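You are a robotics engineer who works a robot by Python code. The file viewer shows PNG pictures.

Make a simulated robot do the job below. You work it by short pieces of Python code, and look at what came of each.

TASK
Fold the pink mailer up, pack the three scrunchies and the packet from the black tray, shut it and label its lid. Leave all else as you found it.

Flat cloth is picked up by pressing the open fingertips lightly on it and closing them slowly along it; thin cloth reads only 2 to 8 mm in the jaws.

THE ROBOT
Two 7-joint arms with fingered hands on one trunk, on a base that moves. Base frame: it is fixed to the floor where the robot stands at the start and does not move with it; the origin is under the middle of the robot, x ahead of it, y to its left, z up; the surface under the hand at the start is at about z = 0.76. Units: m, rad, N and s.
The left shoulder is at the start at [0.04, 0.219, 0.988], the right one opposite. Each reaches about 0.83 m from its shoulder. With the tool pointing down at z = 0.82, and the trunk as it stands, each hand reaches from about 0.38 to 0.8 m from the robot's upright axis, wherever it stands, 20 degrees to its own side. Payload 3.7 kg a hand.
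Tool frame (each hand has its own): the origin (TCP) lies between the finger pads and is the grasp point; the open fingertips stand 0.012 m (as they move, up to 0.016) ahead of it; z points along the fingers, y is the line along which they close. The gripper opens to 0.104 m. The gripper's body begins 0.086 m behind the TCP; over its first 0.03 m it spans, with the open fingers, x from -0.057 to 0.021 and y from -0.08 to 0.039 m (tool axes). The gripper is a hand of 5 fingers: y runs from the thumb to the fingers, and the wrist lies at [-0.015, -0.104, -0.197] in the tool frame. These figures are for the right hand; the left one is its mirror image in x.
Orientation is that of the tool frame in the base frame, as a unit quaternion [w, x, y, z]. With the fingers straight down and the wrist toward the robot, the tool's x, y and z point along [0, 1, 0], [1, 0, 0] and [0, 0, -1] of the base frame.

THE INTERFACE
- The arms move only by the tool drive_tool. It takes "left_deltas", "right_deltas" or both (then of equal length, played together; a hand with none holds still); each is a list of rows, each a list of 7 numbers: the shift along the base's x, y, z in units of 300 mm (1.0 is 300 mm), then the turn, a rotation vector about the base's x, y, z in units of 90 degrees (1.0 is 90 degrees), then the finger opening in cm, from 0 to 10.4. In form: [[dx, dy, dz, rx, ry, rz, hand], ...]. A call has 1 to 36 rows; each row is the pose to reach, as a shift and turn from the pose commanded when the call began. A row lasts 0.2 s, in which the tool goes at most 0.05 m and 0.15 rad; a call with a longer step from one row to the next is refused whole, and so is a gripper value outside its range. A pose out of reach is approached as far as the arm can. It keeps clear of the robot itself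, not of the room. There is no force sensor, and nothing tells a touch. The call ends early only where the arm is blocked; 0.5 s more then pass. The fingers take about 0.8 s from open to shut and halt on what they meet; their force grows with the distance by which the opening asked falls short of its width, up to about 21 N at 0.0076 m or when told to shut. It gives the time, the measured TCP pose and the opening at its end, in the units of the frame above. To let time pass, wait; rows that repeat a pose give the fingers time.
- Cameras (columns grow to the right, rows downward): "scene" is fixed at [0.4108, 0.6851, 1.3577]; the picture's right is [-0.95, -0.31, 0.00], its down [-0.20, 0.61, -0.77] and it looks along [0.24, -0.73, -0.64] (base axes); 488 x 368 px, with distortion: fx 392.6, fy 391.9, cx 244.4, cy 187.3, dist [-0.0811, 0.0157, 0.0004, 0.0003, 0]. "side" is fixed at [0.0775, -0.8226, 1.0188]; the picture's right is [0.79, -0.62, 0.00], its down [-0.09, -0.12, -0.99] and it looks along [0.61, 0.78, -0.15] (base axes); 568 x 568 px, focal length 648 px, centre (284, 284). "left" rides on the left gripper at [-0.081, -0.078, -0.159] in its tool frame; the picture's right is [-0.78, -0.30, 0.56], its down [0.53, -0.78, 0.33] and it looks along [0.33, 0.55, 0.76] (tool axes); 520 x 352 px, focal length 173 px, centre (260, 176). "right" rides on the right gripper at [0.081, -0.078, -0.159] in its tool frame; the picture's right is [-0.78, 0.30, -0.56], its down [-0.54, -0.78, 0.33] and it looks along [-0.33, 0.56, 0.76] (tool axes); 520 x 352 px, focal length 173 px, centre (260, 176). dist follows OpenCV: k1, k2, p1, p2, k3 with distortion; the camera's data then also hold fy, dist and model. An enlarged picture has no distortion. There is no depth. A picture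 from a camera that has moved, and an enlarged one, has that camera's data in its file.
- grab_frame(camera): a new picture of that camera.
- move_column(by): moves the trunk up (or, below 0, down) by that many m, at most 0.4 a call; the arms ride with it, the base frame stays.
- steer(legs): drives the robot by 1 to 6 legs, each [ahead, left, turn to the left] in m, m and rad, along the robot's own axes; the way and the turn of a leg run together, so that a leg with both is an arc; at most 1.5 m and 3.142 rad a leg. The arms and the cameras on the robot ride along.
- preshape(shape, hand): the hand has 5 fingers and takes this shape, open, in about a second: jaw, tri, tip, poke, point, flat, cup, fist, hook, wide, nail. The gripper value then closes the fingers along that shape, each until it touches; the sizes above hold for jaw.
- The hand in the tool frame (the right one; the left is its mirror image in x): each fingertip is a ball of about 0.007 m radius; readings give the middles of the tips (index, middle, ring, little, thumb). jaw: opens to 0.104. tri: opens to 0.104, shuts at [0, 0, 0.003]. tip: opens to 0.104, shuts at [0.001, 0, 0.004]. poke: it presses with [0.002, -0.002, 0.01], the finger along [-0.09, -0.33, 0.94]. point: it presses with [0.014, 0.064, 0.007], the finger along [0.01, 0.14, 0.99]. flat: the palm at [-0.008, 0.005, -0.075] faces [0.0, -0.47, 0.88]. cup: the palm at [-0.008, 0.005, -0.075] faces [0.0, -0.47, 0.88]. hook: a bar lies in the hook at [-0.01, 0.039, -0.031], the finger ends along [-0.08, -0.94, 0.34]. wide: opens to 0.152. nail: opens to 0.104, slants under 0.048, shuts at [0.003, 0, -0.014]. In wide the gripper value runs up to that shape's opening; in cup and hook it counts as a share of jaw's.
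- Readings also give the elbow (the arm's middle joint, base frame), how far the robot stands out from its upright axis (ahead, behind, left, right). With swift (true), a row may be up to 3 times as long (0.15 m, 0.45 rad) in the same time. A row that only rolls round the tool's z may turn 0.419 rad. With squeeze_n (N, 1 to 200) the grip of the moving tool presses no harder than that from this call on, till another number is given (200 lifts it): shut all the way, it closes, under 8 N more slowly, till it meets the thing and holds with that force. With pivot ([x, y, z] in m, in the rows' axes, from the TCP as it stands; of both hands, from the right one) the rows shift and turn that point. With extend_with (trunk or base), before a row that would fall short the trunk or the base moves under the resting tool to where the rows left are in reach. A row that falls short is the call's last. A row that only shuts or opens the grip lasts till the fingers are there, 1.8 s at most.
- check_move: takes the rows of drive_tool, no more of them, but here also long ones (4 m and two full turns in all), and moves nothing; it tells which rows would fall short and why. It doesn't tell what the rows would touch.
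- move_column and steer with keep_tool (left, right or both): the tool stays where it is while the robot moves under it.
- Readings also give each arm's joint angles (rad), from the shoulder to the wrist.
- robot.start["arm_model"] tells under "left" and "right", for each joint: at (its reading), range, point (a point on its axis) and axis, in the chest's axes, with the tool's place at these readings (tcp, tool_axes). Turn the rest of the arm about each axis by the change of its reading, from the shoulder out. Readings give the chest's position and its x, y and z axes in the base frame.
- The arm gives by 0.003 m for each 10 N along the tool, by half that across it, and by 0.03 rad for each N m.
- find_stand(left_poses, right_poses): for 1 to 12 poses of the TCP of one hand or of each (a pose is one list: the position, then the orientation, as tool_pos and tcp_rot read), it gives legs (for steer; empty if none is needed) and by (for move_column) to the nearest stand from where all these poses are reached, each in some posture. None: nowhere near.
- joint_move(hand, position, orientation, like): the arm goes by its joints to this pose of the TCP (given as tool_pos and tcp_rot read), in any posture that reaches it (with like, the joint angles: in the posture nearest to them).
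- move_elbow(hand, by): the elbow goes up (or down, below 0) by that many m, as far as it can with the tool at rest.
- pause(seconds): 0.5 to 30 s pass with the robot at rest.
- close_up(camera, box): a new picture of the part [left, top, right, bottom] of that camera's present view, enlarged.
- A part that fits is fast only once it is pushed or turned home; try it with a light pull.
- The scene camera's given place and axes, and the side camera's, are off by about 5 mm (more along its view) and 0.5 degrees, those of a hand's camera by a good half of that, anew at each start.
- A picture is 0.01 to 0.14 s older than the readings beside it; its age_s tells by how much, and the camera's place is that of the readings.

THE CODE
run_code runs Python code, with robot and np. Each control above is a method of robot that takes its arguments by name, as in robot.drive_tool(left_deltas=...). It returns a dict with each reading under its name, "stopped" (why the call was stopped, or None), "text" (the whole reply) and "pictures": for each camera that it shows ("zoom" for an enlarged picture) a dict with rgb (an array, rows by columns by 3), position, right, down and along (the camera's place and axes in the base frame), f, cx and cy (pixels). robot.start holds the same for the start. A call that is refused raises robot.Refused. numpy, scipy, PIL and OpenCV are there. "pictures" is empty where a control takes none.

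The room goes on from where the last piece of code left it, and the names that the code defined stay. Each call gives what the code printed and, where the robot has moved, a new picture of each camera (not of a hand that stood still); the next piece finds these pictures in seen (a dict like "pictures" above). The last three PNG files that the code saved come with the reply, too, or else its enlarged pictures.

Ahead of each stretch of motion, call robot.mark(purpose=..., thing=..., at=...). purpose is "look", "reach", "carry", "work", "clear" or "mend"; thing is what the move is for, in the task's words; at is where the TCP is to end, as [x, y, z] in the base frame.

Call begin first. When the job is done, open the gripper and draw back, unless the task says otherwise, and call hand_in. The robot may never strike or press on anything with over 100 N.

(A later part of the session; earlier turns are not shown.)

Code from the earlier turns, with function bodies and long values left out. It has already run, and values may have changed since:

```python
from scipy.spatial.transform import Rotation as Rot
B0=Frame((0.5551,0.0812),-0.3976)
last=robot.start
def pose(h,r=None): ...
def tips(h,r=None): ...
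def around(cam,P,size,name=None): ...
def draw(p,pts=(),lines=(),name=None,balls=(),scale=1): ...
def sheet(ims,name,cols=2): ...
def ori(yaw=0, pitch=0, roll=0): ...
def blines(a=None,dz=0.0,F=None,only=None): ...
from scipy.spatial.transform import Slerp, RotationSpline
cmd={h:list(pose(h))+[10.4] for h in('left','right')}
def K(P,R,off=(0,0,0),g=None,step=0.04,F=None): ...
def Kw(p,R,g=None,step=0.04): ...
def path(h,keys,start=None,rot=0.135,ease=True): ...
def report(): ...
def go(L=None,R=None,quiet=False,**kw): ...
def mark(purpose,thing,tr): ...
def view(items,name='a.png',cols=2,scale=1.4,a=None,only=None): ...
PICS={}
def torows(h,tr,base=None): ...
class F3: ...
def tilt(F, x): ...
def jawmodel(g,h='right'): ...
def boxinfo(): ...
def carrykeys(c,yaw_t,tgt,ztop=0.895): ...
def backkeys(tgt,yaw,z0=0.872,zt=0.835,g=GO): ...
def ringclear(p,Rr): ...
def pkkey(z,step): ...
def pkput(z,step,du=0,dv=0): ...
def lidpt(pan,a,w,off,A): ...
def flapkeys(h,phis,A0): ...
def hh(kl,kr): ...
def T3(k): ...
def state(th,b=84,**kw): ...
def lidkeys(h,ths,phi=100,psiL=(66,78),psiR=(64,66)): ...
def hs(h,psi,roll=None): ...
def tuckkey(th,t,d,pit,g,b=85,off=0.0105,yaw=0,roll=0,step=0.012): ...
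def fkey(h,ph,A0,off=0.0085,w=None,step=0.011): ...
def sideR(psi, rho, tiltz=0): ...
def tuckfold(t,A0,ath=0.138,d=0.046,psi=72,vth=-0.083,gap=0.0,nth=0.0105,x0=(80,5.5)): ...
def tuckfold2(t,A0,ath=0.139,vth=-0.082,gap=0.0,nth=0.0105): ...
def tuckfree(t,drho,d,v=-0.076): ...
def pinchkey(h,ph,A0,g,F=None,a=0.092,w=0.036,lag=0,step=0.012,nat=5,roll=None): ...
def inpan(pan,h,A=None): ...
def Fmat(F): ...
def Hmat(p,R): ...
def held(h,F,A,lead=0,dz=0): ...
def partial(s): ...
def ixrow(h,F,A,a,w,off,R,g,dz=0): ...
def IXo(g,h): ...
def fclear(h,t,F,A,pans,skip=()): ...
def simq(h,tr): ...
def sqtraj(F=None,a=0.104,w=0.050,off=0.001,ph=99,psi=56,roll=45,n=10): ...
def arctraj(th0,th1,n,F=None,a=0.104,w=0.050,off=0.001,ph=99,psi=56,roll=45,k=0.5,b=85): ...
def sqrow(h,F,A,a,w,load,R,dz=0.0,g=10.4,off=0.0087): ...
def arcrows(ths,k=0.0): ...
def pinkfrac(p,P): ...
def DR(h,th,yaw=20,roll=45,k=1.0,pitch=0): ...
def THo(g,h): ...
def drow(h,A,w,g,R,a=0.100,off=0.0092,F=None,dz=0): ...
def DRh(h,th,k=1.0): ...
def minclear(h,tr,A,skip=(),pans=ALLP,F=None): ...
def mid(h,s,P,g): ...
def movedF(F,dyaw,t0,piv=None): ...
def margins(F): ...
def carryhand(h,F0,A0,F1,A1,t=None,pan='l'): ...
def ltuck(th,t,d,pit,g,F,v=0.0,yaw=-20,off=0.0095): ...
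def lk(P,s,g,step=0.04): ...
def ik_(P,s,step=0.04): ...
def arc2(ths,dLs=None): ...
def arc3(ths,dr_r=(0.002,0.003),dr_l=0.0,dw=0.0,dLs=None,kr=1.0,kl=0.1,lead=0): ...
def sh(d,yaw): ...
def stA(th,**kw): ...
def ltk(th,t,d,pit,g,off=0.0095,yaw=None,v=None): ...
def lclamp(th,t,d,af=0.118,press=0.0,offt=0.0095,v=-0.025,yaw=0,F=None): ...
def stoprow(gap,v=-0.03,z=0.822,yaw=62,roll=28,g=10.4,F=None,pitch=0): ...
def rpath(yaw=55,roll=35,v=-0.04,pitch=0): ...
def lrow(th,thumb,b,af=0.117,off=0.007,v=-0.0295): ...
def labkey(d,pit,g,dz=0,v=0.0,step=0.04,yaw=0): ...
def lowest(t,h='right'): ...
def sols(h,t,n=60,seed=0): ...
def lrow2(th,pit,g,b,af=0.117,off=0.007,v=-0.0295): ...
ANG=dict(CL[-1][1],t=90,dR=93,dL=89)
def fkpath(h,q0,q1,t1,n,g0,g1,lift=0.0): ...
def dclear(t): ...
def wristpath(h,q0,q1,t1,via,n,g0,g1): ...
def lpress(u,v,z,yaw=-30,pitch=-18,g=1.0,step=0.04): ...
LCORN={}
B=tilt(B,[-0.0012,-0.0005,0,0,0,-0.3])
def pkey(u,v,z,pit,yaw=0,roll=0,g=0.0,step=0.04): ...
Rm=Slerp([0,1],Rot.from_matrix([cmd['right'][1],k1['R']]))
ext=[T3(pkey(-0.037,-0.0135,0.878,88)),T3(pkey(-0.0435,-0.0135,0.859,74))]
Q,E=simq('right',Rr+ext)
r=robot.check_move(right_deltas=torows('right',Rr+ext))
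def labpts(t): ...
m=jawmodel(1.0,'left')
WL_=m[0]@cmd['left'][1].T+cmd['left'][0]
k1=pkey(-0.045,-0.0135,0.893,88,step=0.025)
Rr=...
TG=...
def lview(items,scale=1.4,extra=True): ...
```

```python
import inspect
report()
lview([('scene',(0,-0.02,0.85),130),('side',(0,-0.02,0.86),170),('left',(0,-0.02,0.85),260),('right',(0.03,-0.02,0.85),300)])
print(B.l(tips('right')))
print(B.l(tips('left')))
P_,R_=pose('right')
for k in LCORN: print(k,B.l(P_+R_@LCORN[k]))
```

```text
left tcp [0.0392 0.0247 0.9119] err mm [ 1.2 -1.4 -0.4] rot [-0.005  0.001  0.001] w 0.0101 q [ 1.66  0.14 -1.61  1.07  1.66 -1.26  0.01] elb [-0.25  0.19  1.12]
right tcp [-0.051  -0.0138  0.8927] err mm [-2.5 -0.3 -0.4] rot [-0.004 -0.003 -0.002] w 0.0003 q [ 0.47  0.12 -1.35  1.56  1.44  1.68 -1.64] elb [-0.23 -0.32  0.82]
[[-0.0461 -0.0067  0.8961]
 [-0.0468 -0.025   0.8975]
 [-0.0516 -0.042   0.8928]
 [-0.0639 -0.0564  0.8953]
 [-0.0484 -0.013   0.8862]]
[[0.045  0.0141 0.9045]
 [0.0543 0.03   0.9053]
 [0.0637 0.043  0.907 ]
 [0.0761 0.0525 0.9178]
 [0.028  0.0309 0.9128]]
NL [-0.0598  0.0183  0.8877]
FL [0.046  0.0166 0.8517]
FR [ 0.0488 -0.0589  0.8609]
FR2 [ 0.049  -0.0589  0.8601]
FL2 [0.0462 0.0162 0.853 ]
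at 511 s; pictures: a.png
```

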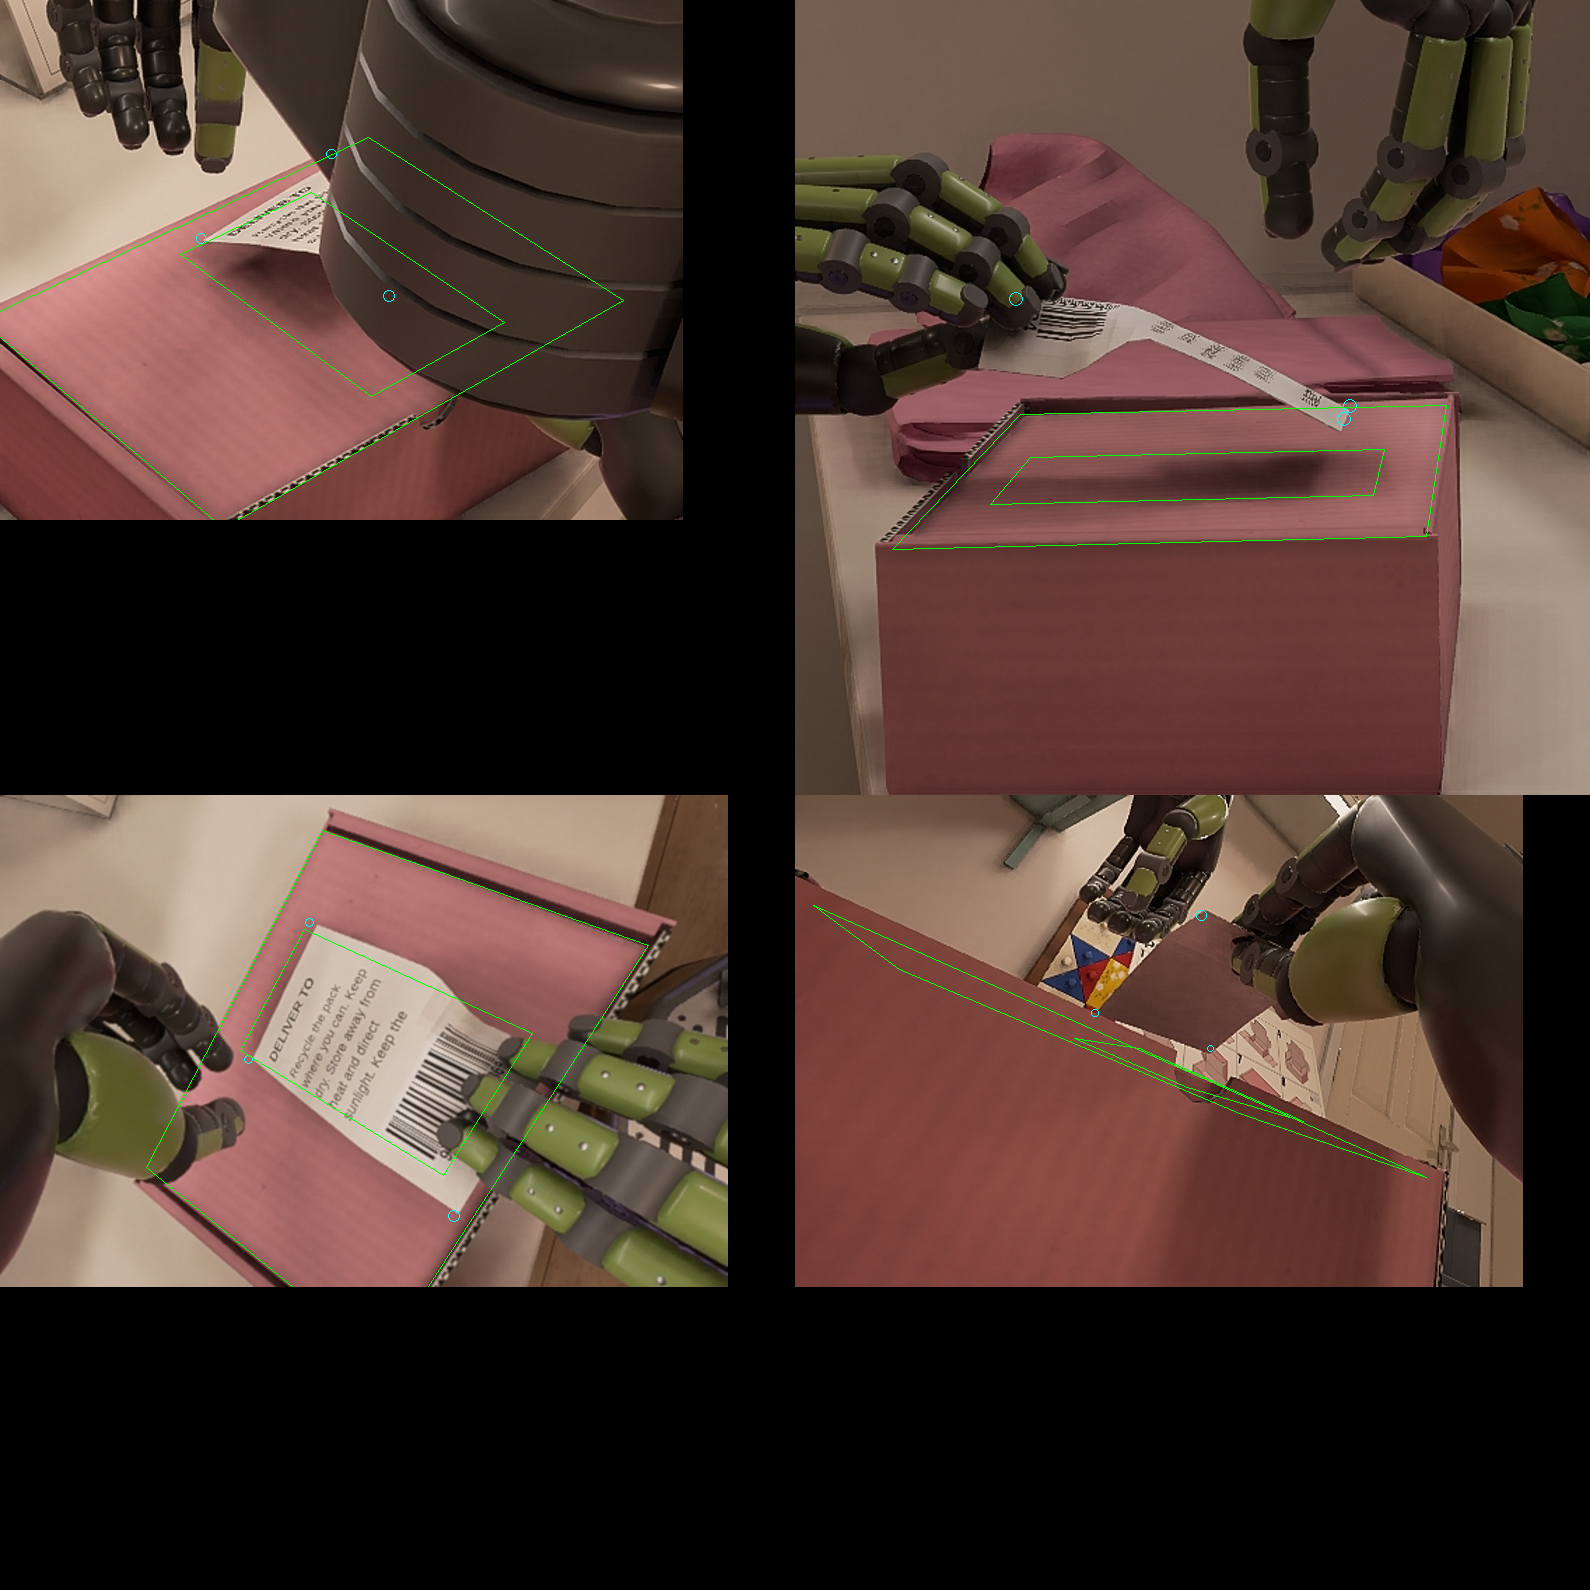

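```python
tr=path('right',[pkey(-0.035,-0.0135,0.878,88,step=0.008),pkey(-0.039,-0.0135,0.868,81,step=0.006),pkey(-0.042,-0.0135,0.860,74,step=0.006)])
Q,E=simq('right',tr); print(len(tr),E,np.round(Q[[0,-1]],2))
print([lowest(t) for t in tr[-2:]])
m=jawmodel(0.0); W=B.l(m[0]@tr[-1][1].T+tr[-1][0]); sel=(W[:,0]>-0.0775-m[1]); d=W[:,2]-m[1]-0.837
print('over lid',np.round(d[sel].min()*1000,1),m[3][m[2][np.where(sel)[0][d[sel].argmin()]]])
mark('carry','label',tr)
go(R=tr,squeeze_n=5)
lview([('scene',(0,-0.02,0.85),130),('side',(0,-0.02,0.86),170),('left',(0,-0.02,0.85),260)],extra=False)
```

```text
6 1.0093327487744537e-05 [[ 0.46  0.11 -1.31  1.53  1.43  1.66 -1.61]
 [ 0.31  0.06 -1.16  1.63  1.52  1.53 -1.69]]
[(65, 'th3'), (65, 'th3')]
over lid -12.0 th3
  >> right joints allow a turn about the tool's z of: [0.524, -1.571]
left tcp [0.0385 0.0248 0.9112] err mm [ 0.5 -1.3 -1.1] rot [-0.005  0.001  0.001] w 0.0101 q [ 1.66  0.14 -1.61  1.06  1.66 -1.26  0.01] elb [-0.25  0.19  1.12]
right tcp [-0.049  -0.014   0.8603] err mm [-3.6 -0.5 -0.7] rot [-0.001 -0.002  0.001] w 0.0003 q [ 0.41  0.1  -1.29  1.64  1.61  1.65 -1.69] elb [-0.24 -0.32  0.81]
at 512 s; pictures: scene, right, side, a.png
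```

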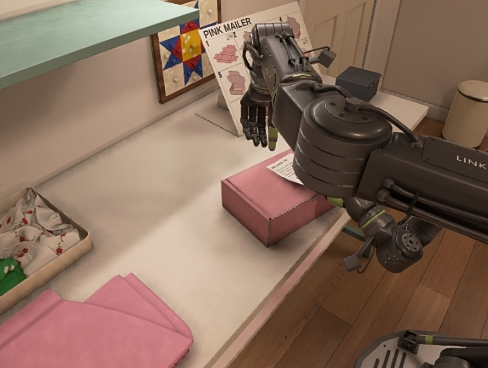

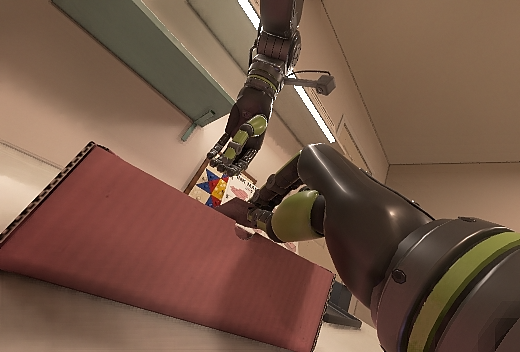

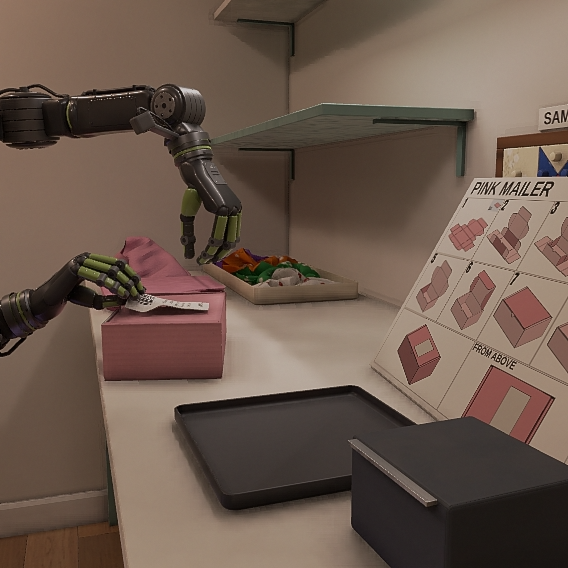

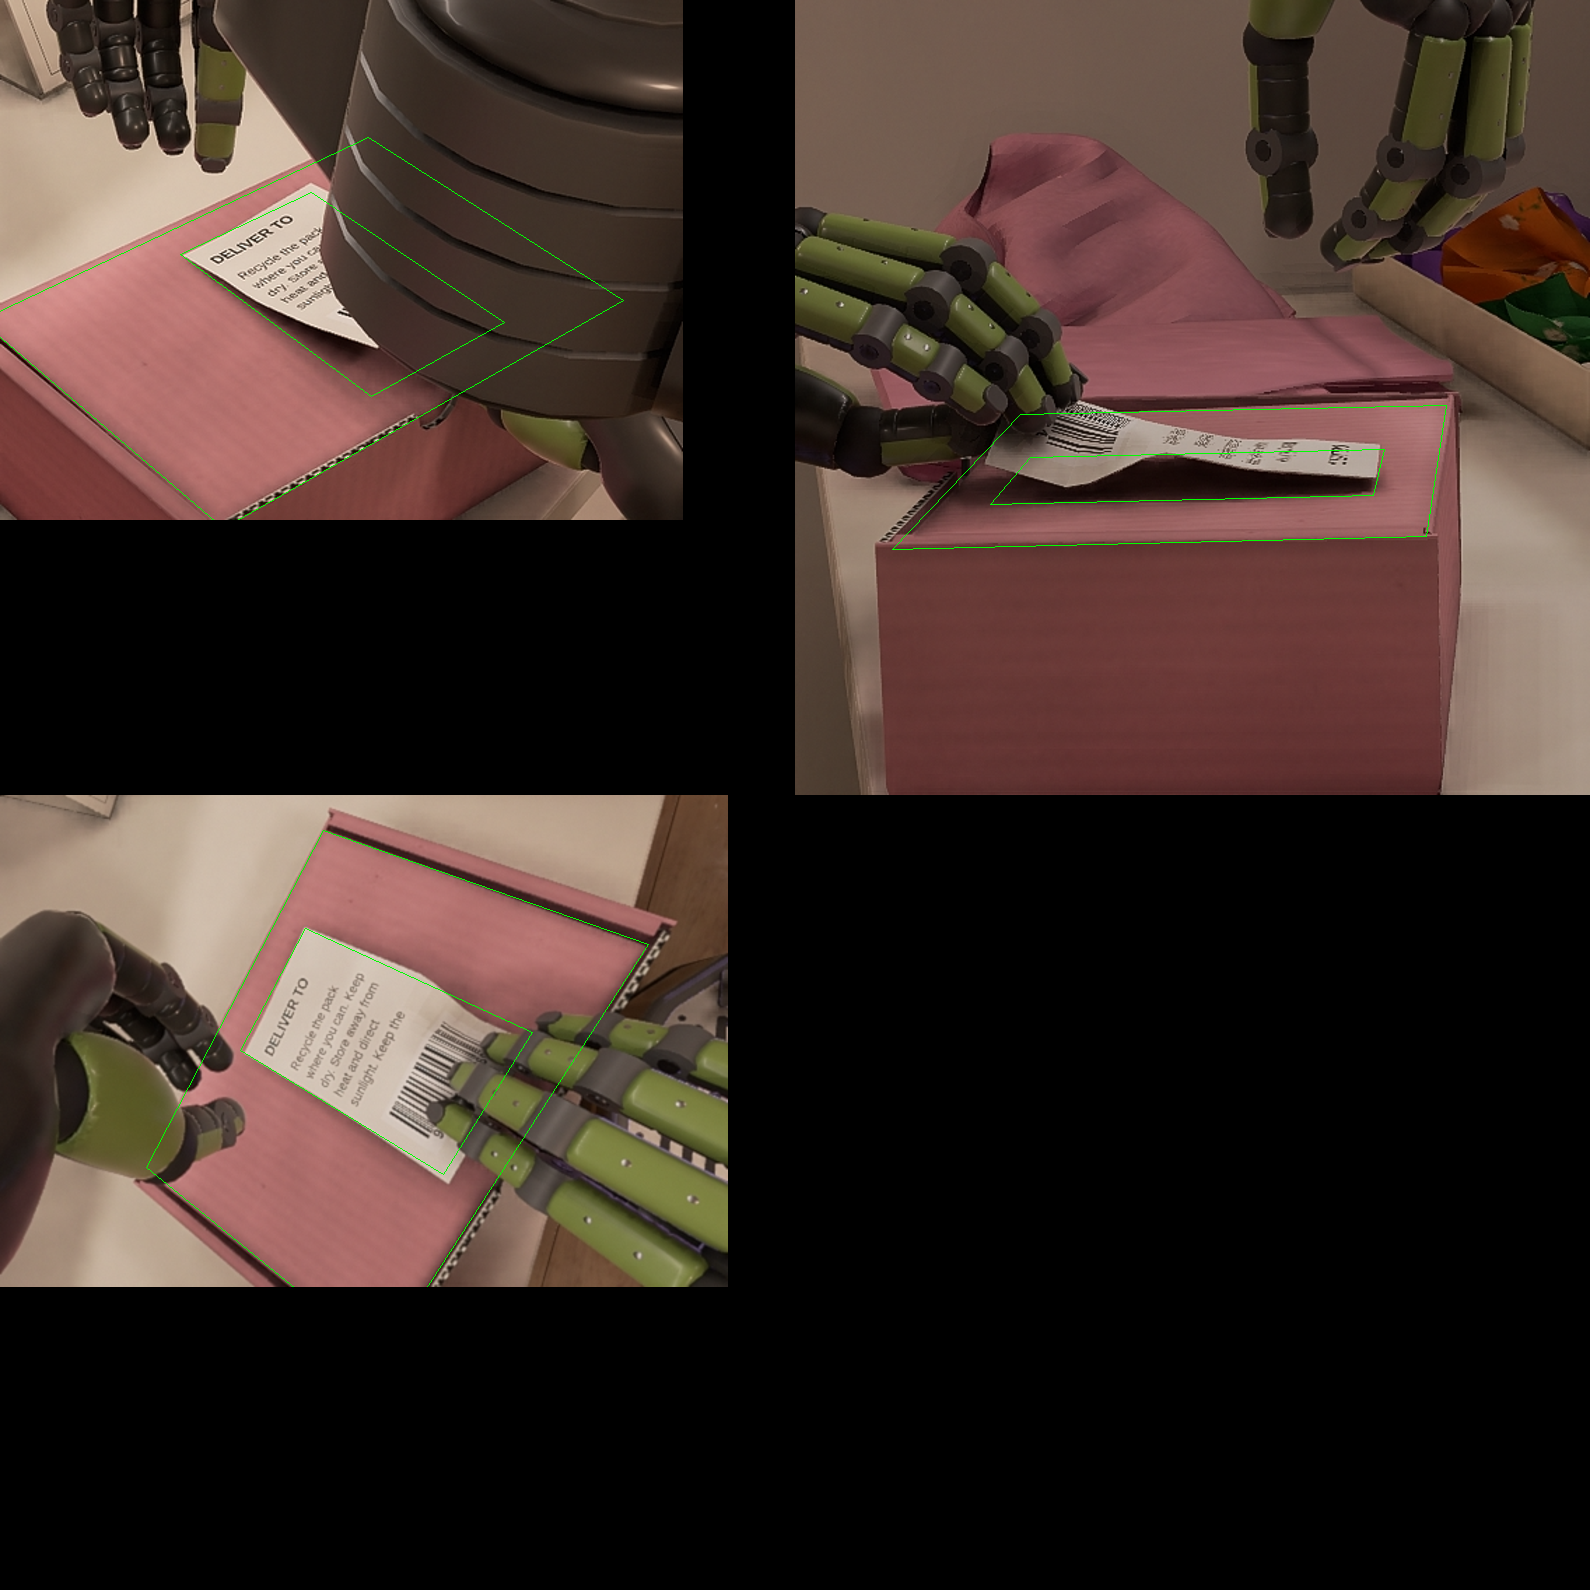

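```python
tl=path('left',[lpress(0.040,-0.026,0.866,step=0.025),lpress(0.039,-0.029,0.851,step=0.012),lpress(0.039,-0.029,0.8428,step=0.005)])
Q,E=simq('left',tl); print(len(tl),E,np.round(Q[[0,-1]],2))
mark('work','label',tl)
go(L=tl)
print(B.l(tips('left')))
lview([('scene',(0,-0.02,0.85),130),('side',(0,-0.02,0.86),170),('left',(0,-0.02,0.85),300)],extra=False)
```

```text
6 3.1388455583651083e-06 [[ 1.64  0.12 -1.61  1.08  1.63 -1.24  0.05]
 [ 1.54  0.08 -1.62  1.1   1.53 -1.18  0.12]]
  >> left joints allow a turn about the tool's z of: [0.698, -1.571]
left tcp [ 0.0345 -0.0193  0.8516] err mm [ 1.5 -0.7  1.5] rot [-0.005 -0.002 -0.007] w 0.0096 q [ 1.57  0.08 -1.66  1.1   1.57 -1.16  0.11] elb [-0.24  0.17  1.1 ]
right tcp [-0.0489 -0.0144  0.8604] err mm [-3.5 -0.9 -0.6] rot [ 0.    -0.005  0.001] w 0.0003 q [ 0.42  0.1  -1.3   1.64  1.62  1.66 -1.69] elb [-0.24 -0.32  0.81]
[[ 0.0392 -0.0285  0.8444]
 [ 0.0496 -0.0142  0.845 ]
 [ 0.0592 -0.0012  0.8467]
 [ 0.0717  0.0081  0.8576]
 [ 0.0233 -0.0129  0.8525]]
at 514 s; pictures: scene, left, side, a.png
```

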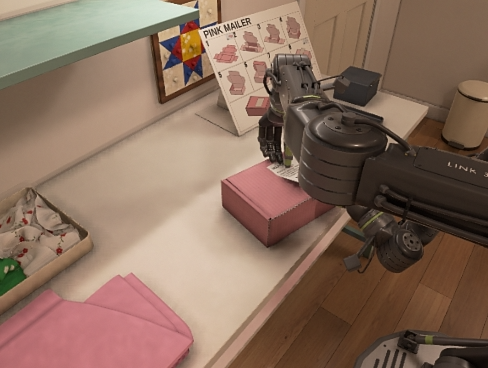

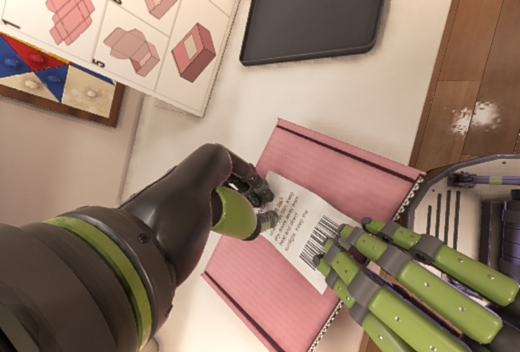

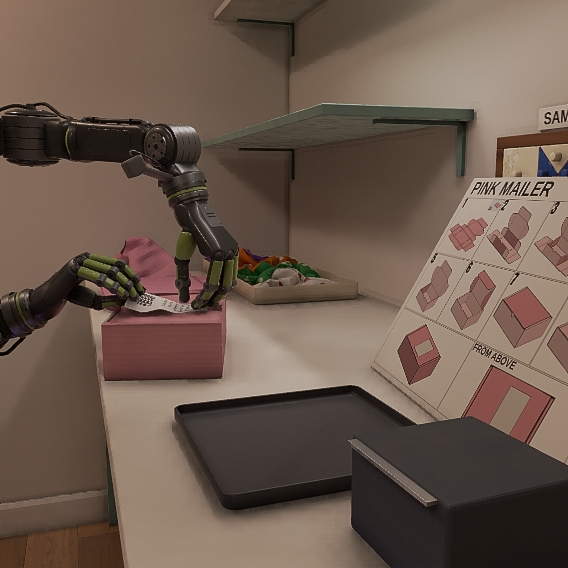

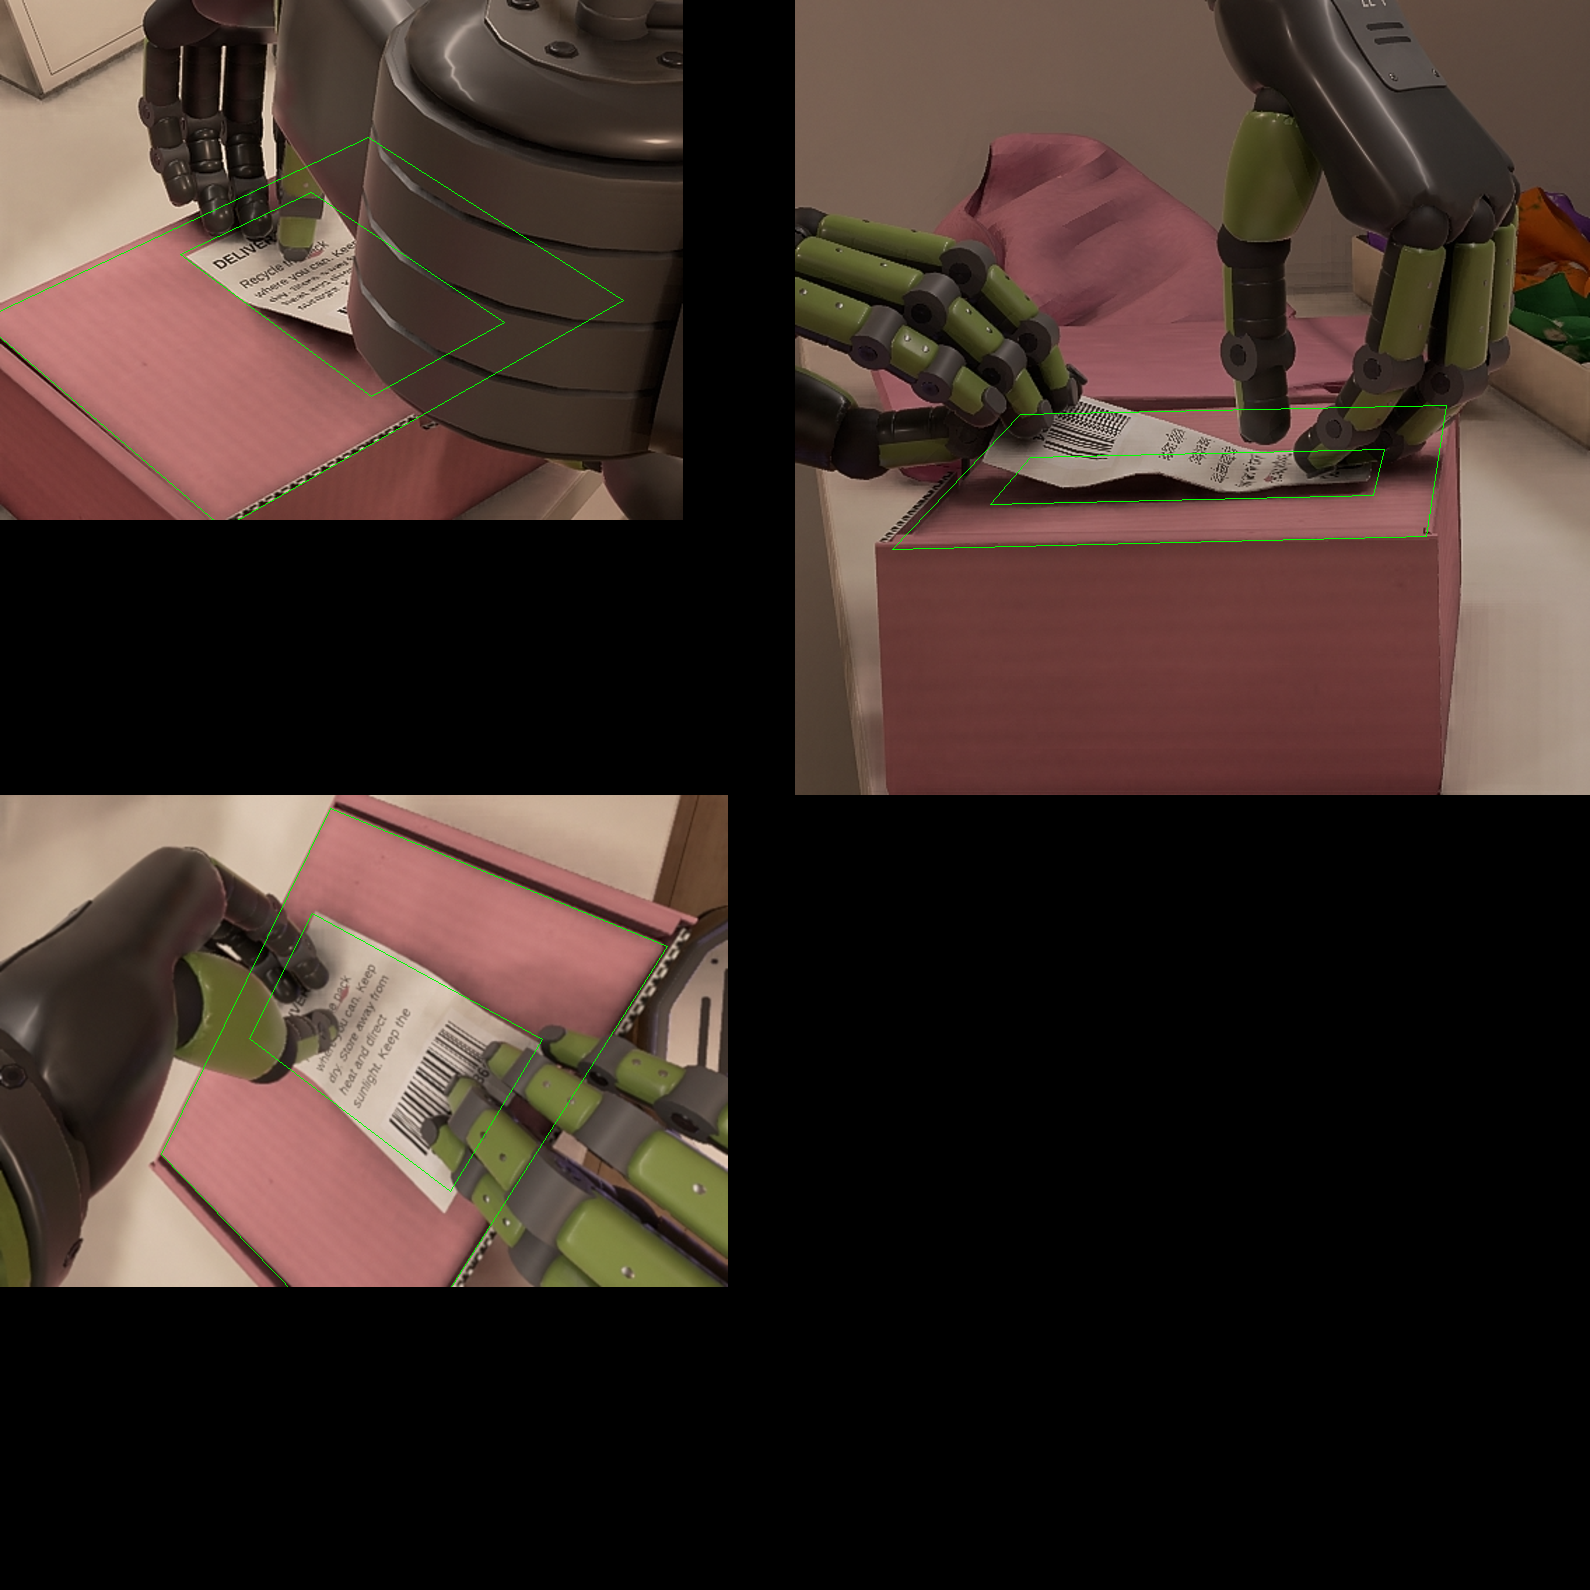

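```python
p0,R0,_=cmd['right']; yv=R0[:,1]; U=B.R[:,0]
tr=[[p0+yv*0.0035,R0,0.7],[p0+yv*0.007-U*0.002,R0,1.4],[p0+yv*0.008-U*0.010,R0,1.8],[p0+yv*0.008-U*0.021,R0,1.8],[p0+yv*0.008-U*0.031,R0,1.8],[p0+yv*0.008-U*0.036,R0,1.8]]
Q,E=simq('right',tr); print(len(tr),E,np.round(Q[[0,-1]],2))
print(B.l(tips('right')))
mark('clear','label',tr)
go(R=tr)
print(B.l(tips('right')))
lview([('scene',(0,-0.02,0.85),130),('side',(0,-0.02,0.86),170),('left',(0,-0.02,0.85),300)],extra=False)
```

```text
6 1.0879958495597874e-05 [[ 0.41  0.09 -1.27  1.63  1.61  1.63 -1.7 ]
 [ 0.28  0.04 -1.22  1.68  1.48  1.58 -1.75]]
[[-0.0433 -0.0073  0.8626]
 [-0.0437 -0.0256  0.864 ]
 [-0.0492 -0.0427  0.859 ]
 [-0.0607 -0.0571  0.8658]
 [-0.0479 -0.0136  0.8535]]
  >> right joints allow a turn about the tool's z of: [0.524, -1.571]
left tcp [ 0.0322 -0.0183  0.8527] err mm [-0.7  0.3  2.6] rot [-0.005  0.001 -0.004] w 0.0094 q [ 1.57  0.08 -1.66  1.1   1.57 -1.16  0.11] elb [-0.24  0.17  1.1 ]
right tcp [-0.0808 -0.013   0.8691] err mm [-1.6  0.5  0.4] rot [ 0.001 -0.003  0.002] w 0.024 q [ 0.38  0.07 -1.33  1.69  1.56  1.69 -1.76] elb [-0.25 -0.32  0.8 ]
[[-0.0729 -0.007   0.8839]
 [-0.0724 -0.0239  0.8844]
 [-0.0763 -0.0413  0.8862]
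 [-0.0867 -0.056   0.8897]
 [-0.0846 -0.0137  0.8492]]
at 515 s; pictures: scene, right, side, a.png
```

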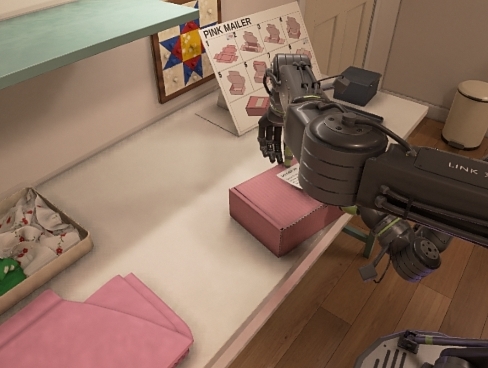

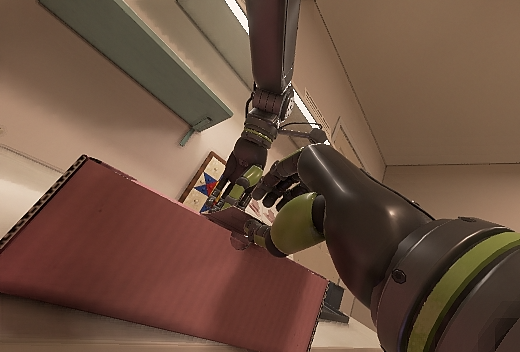

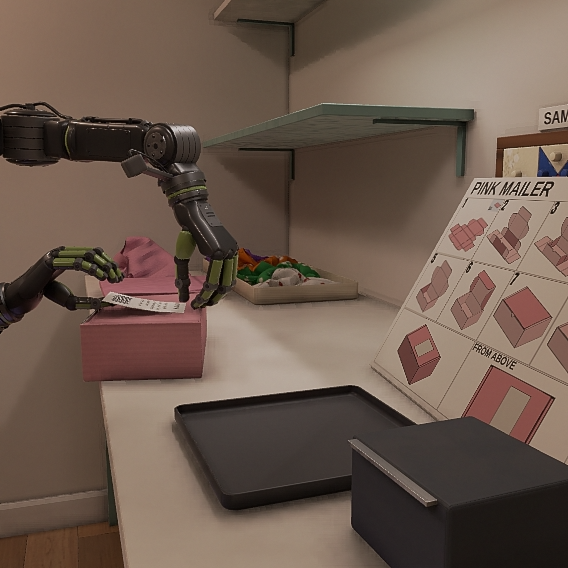

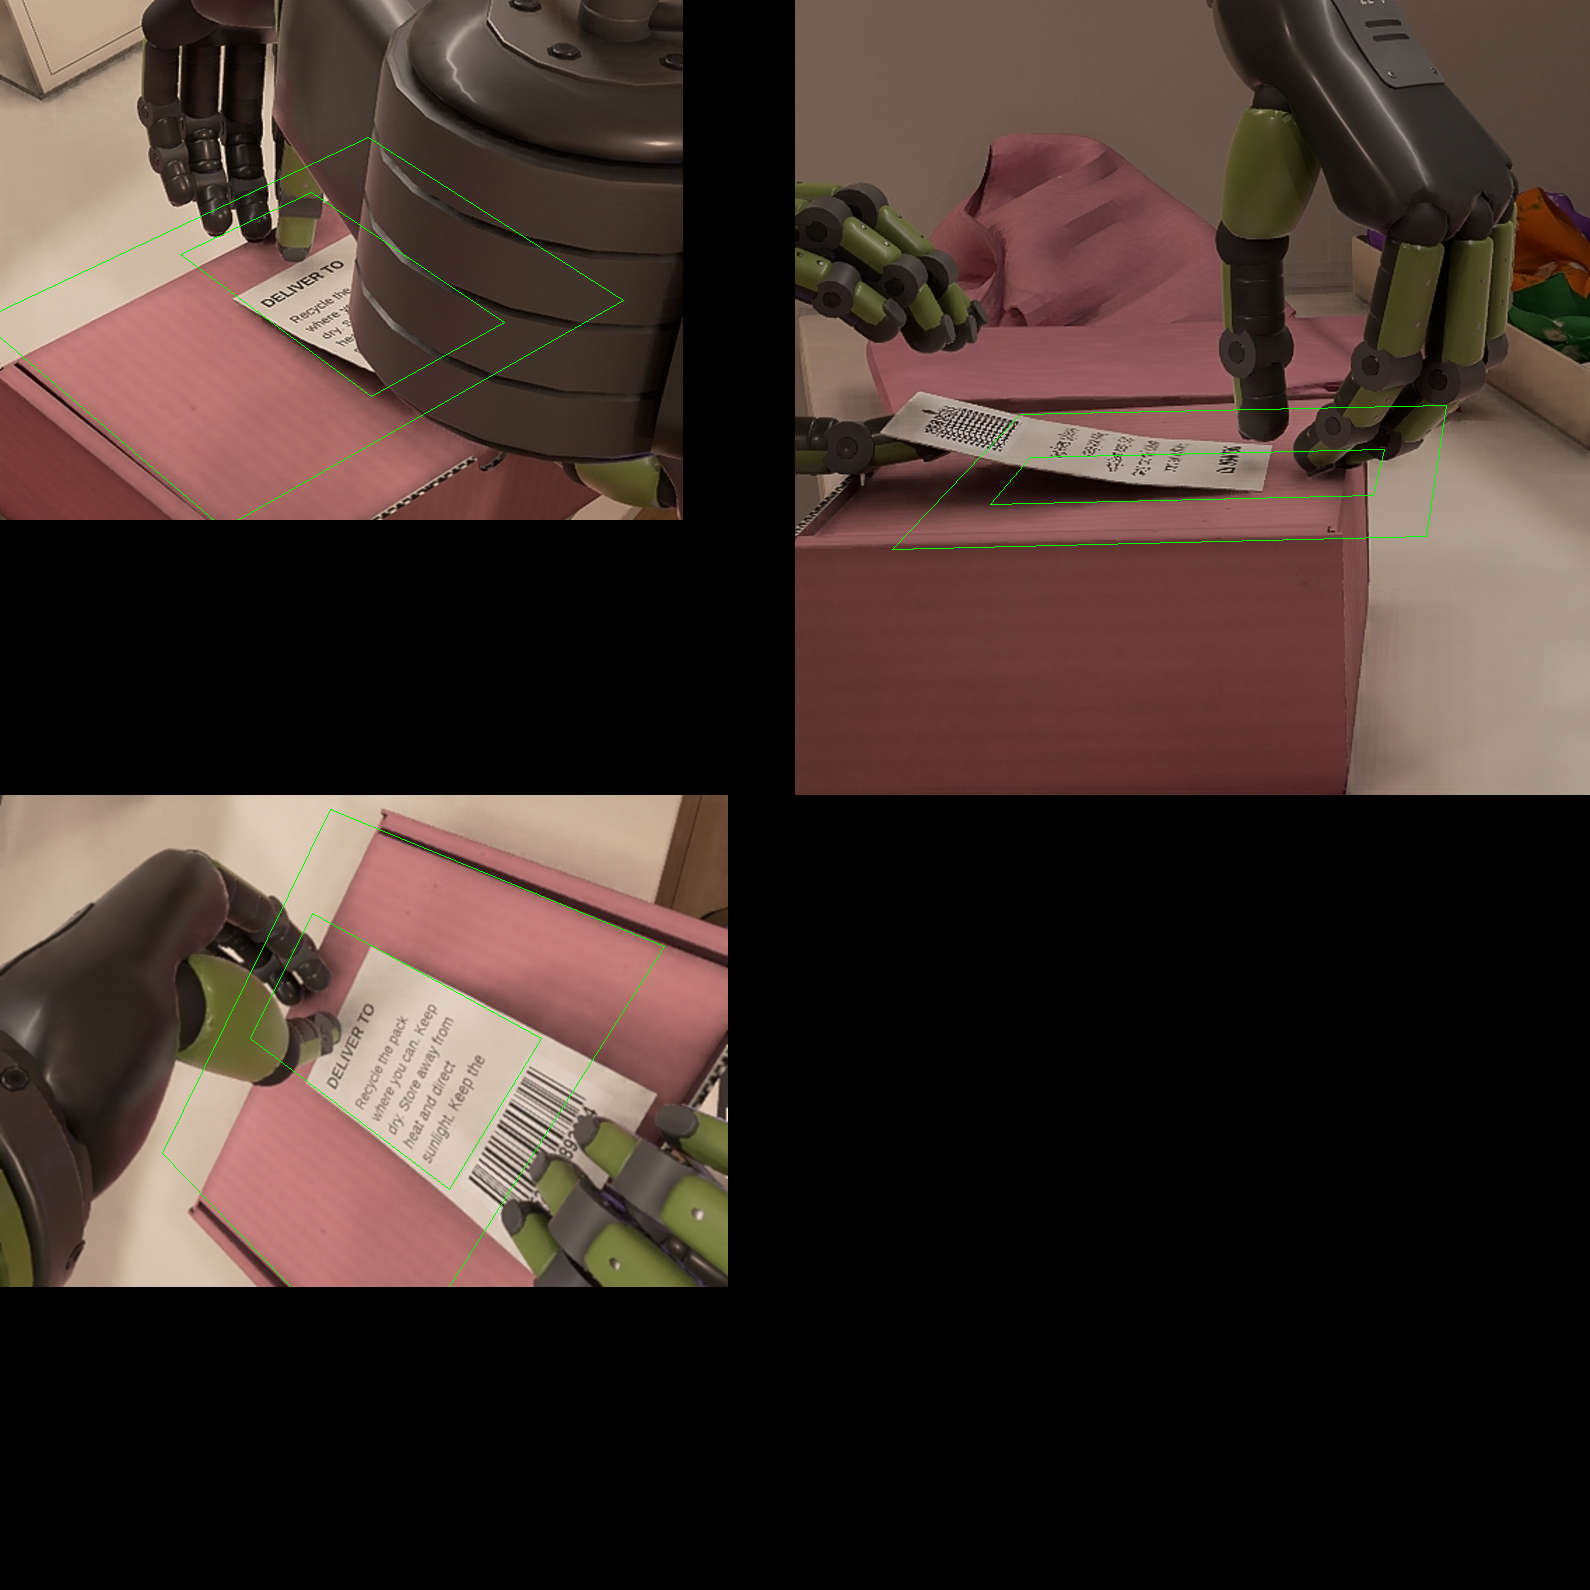

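```python
Bold=B
print(B.l(tips('left')))
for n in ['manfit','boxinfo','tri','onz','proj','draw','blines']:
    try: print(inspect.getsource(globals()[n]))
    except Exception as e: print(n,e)
print(type(B), [a for a in dir(B) if not a.startswith('_')])
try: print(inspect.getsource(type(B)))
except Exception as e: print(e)
ims=[]
for i,(cam,P,s_) in enumerate([('scene',(-0.03,0.02,0.83),170),('side',(-0.03,-0.02,0.83),180),('left',(-0.03,-0.02,0.84),330),('right',(-0.07,-0.015,0.85),150)]):
    p=around(cam,B.w(P),s_); PICS[i]=p; ims.append(draw(p,scale=1.4))
sheet(ims,'a.png',2); print([i.size for i in ims])
```

```text
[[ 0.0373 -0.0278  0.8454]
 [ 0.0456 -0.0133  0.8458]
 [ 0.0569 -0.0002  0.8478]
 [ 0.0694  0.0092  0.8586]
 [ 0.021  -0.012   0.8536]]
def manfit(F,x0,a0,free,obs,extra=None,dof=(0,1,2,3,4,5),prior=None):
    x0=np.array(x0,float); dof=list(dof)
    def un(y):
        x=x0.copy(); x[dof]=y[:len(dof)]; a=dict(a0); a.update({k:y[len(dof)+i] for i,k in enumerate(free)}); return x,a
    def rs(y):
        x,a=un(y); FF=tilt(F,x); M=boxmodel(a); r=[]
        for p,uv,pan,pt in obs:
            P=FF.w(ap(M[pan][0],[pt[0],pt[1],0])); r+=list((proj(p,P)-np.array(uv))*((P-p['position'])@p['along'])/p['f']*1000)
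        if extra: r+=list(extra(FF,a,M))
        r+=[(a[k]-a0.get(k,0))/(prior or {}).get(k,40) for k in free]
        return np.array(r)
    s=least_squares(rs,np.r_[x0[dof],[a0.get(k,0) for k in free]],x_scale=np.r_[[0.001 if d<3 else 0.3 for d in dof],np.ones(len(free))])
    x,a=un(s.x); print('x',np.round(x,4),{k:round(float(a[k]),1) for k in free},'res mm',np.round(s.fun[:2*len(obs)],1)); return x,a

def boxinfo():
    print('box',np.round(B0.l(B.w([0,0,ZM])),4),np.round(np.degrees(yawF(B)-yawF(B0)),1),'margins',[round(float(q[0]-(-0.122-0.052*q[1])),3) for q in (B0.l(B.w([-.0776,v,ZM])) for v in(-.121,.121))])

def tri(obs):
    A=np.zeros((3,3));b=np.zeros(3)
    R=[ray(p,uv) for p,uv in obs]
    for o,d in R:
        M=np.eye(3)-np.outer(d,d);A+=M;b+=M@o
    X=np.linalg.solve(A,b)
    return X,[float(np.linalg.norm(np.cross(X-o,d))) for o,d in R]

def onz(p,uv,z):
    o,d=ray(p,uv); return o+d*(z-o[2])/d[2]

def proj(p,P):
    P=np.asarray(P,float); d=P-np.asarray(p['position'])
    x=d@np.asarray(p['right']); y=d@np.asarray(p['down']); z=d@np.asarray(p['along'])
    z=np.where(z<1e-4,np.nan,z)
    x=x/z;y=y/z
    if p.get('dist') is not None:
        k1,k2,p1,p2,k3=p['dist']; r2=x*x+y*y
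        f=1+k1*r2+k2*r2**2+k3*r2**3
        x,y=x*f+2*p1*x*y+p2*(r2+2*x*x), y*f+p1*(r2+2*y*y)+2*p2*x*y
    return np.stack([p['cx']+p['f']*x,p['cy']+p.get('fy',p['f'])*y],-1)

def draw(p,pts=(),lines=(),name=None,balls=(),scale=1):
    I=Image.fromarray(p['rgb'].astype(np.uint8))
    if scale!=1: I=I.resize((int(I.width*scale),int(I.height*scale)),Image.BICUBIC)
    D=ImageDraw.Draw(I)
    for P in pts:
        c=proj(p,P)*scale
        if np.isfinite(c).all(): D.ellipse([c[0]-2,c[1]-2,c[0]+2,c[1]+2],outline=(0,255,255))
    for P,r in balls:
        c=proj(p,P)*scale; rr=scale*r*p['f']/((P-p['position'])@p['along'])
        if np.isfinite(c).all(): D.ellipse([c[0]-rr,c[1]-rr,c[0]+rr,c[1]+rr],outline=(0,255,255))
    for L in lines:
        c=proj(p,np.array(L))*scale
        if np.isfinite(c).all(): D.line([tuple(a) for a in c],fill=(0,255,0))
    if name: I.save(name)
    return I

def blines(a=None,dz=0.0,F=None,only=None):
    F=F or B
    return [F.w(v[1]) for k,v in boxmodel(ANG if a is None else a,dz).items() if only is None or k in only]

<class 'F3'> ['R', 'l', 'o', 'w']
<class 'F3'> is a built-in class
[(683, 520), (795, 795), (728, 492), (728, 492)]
at 515 s; pictures: a.png
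```

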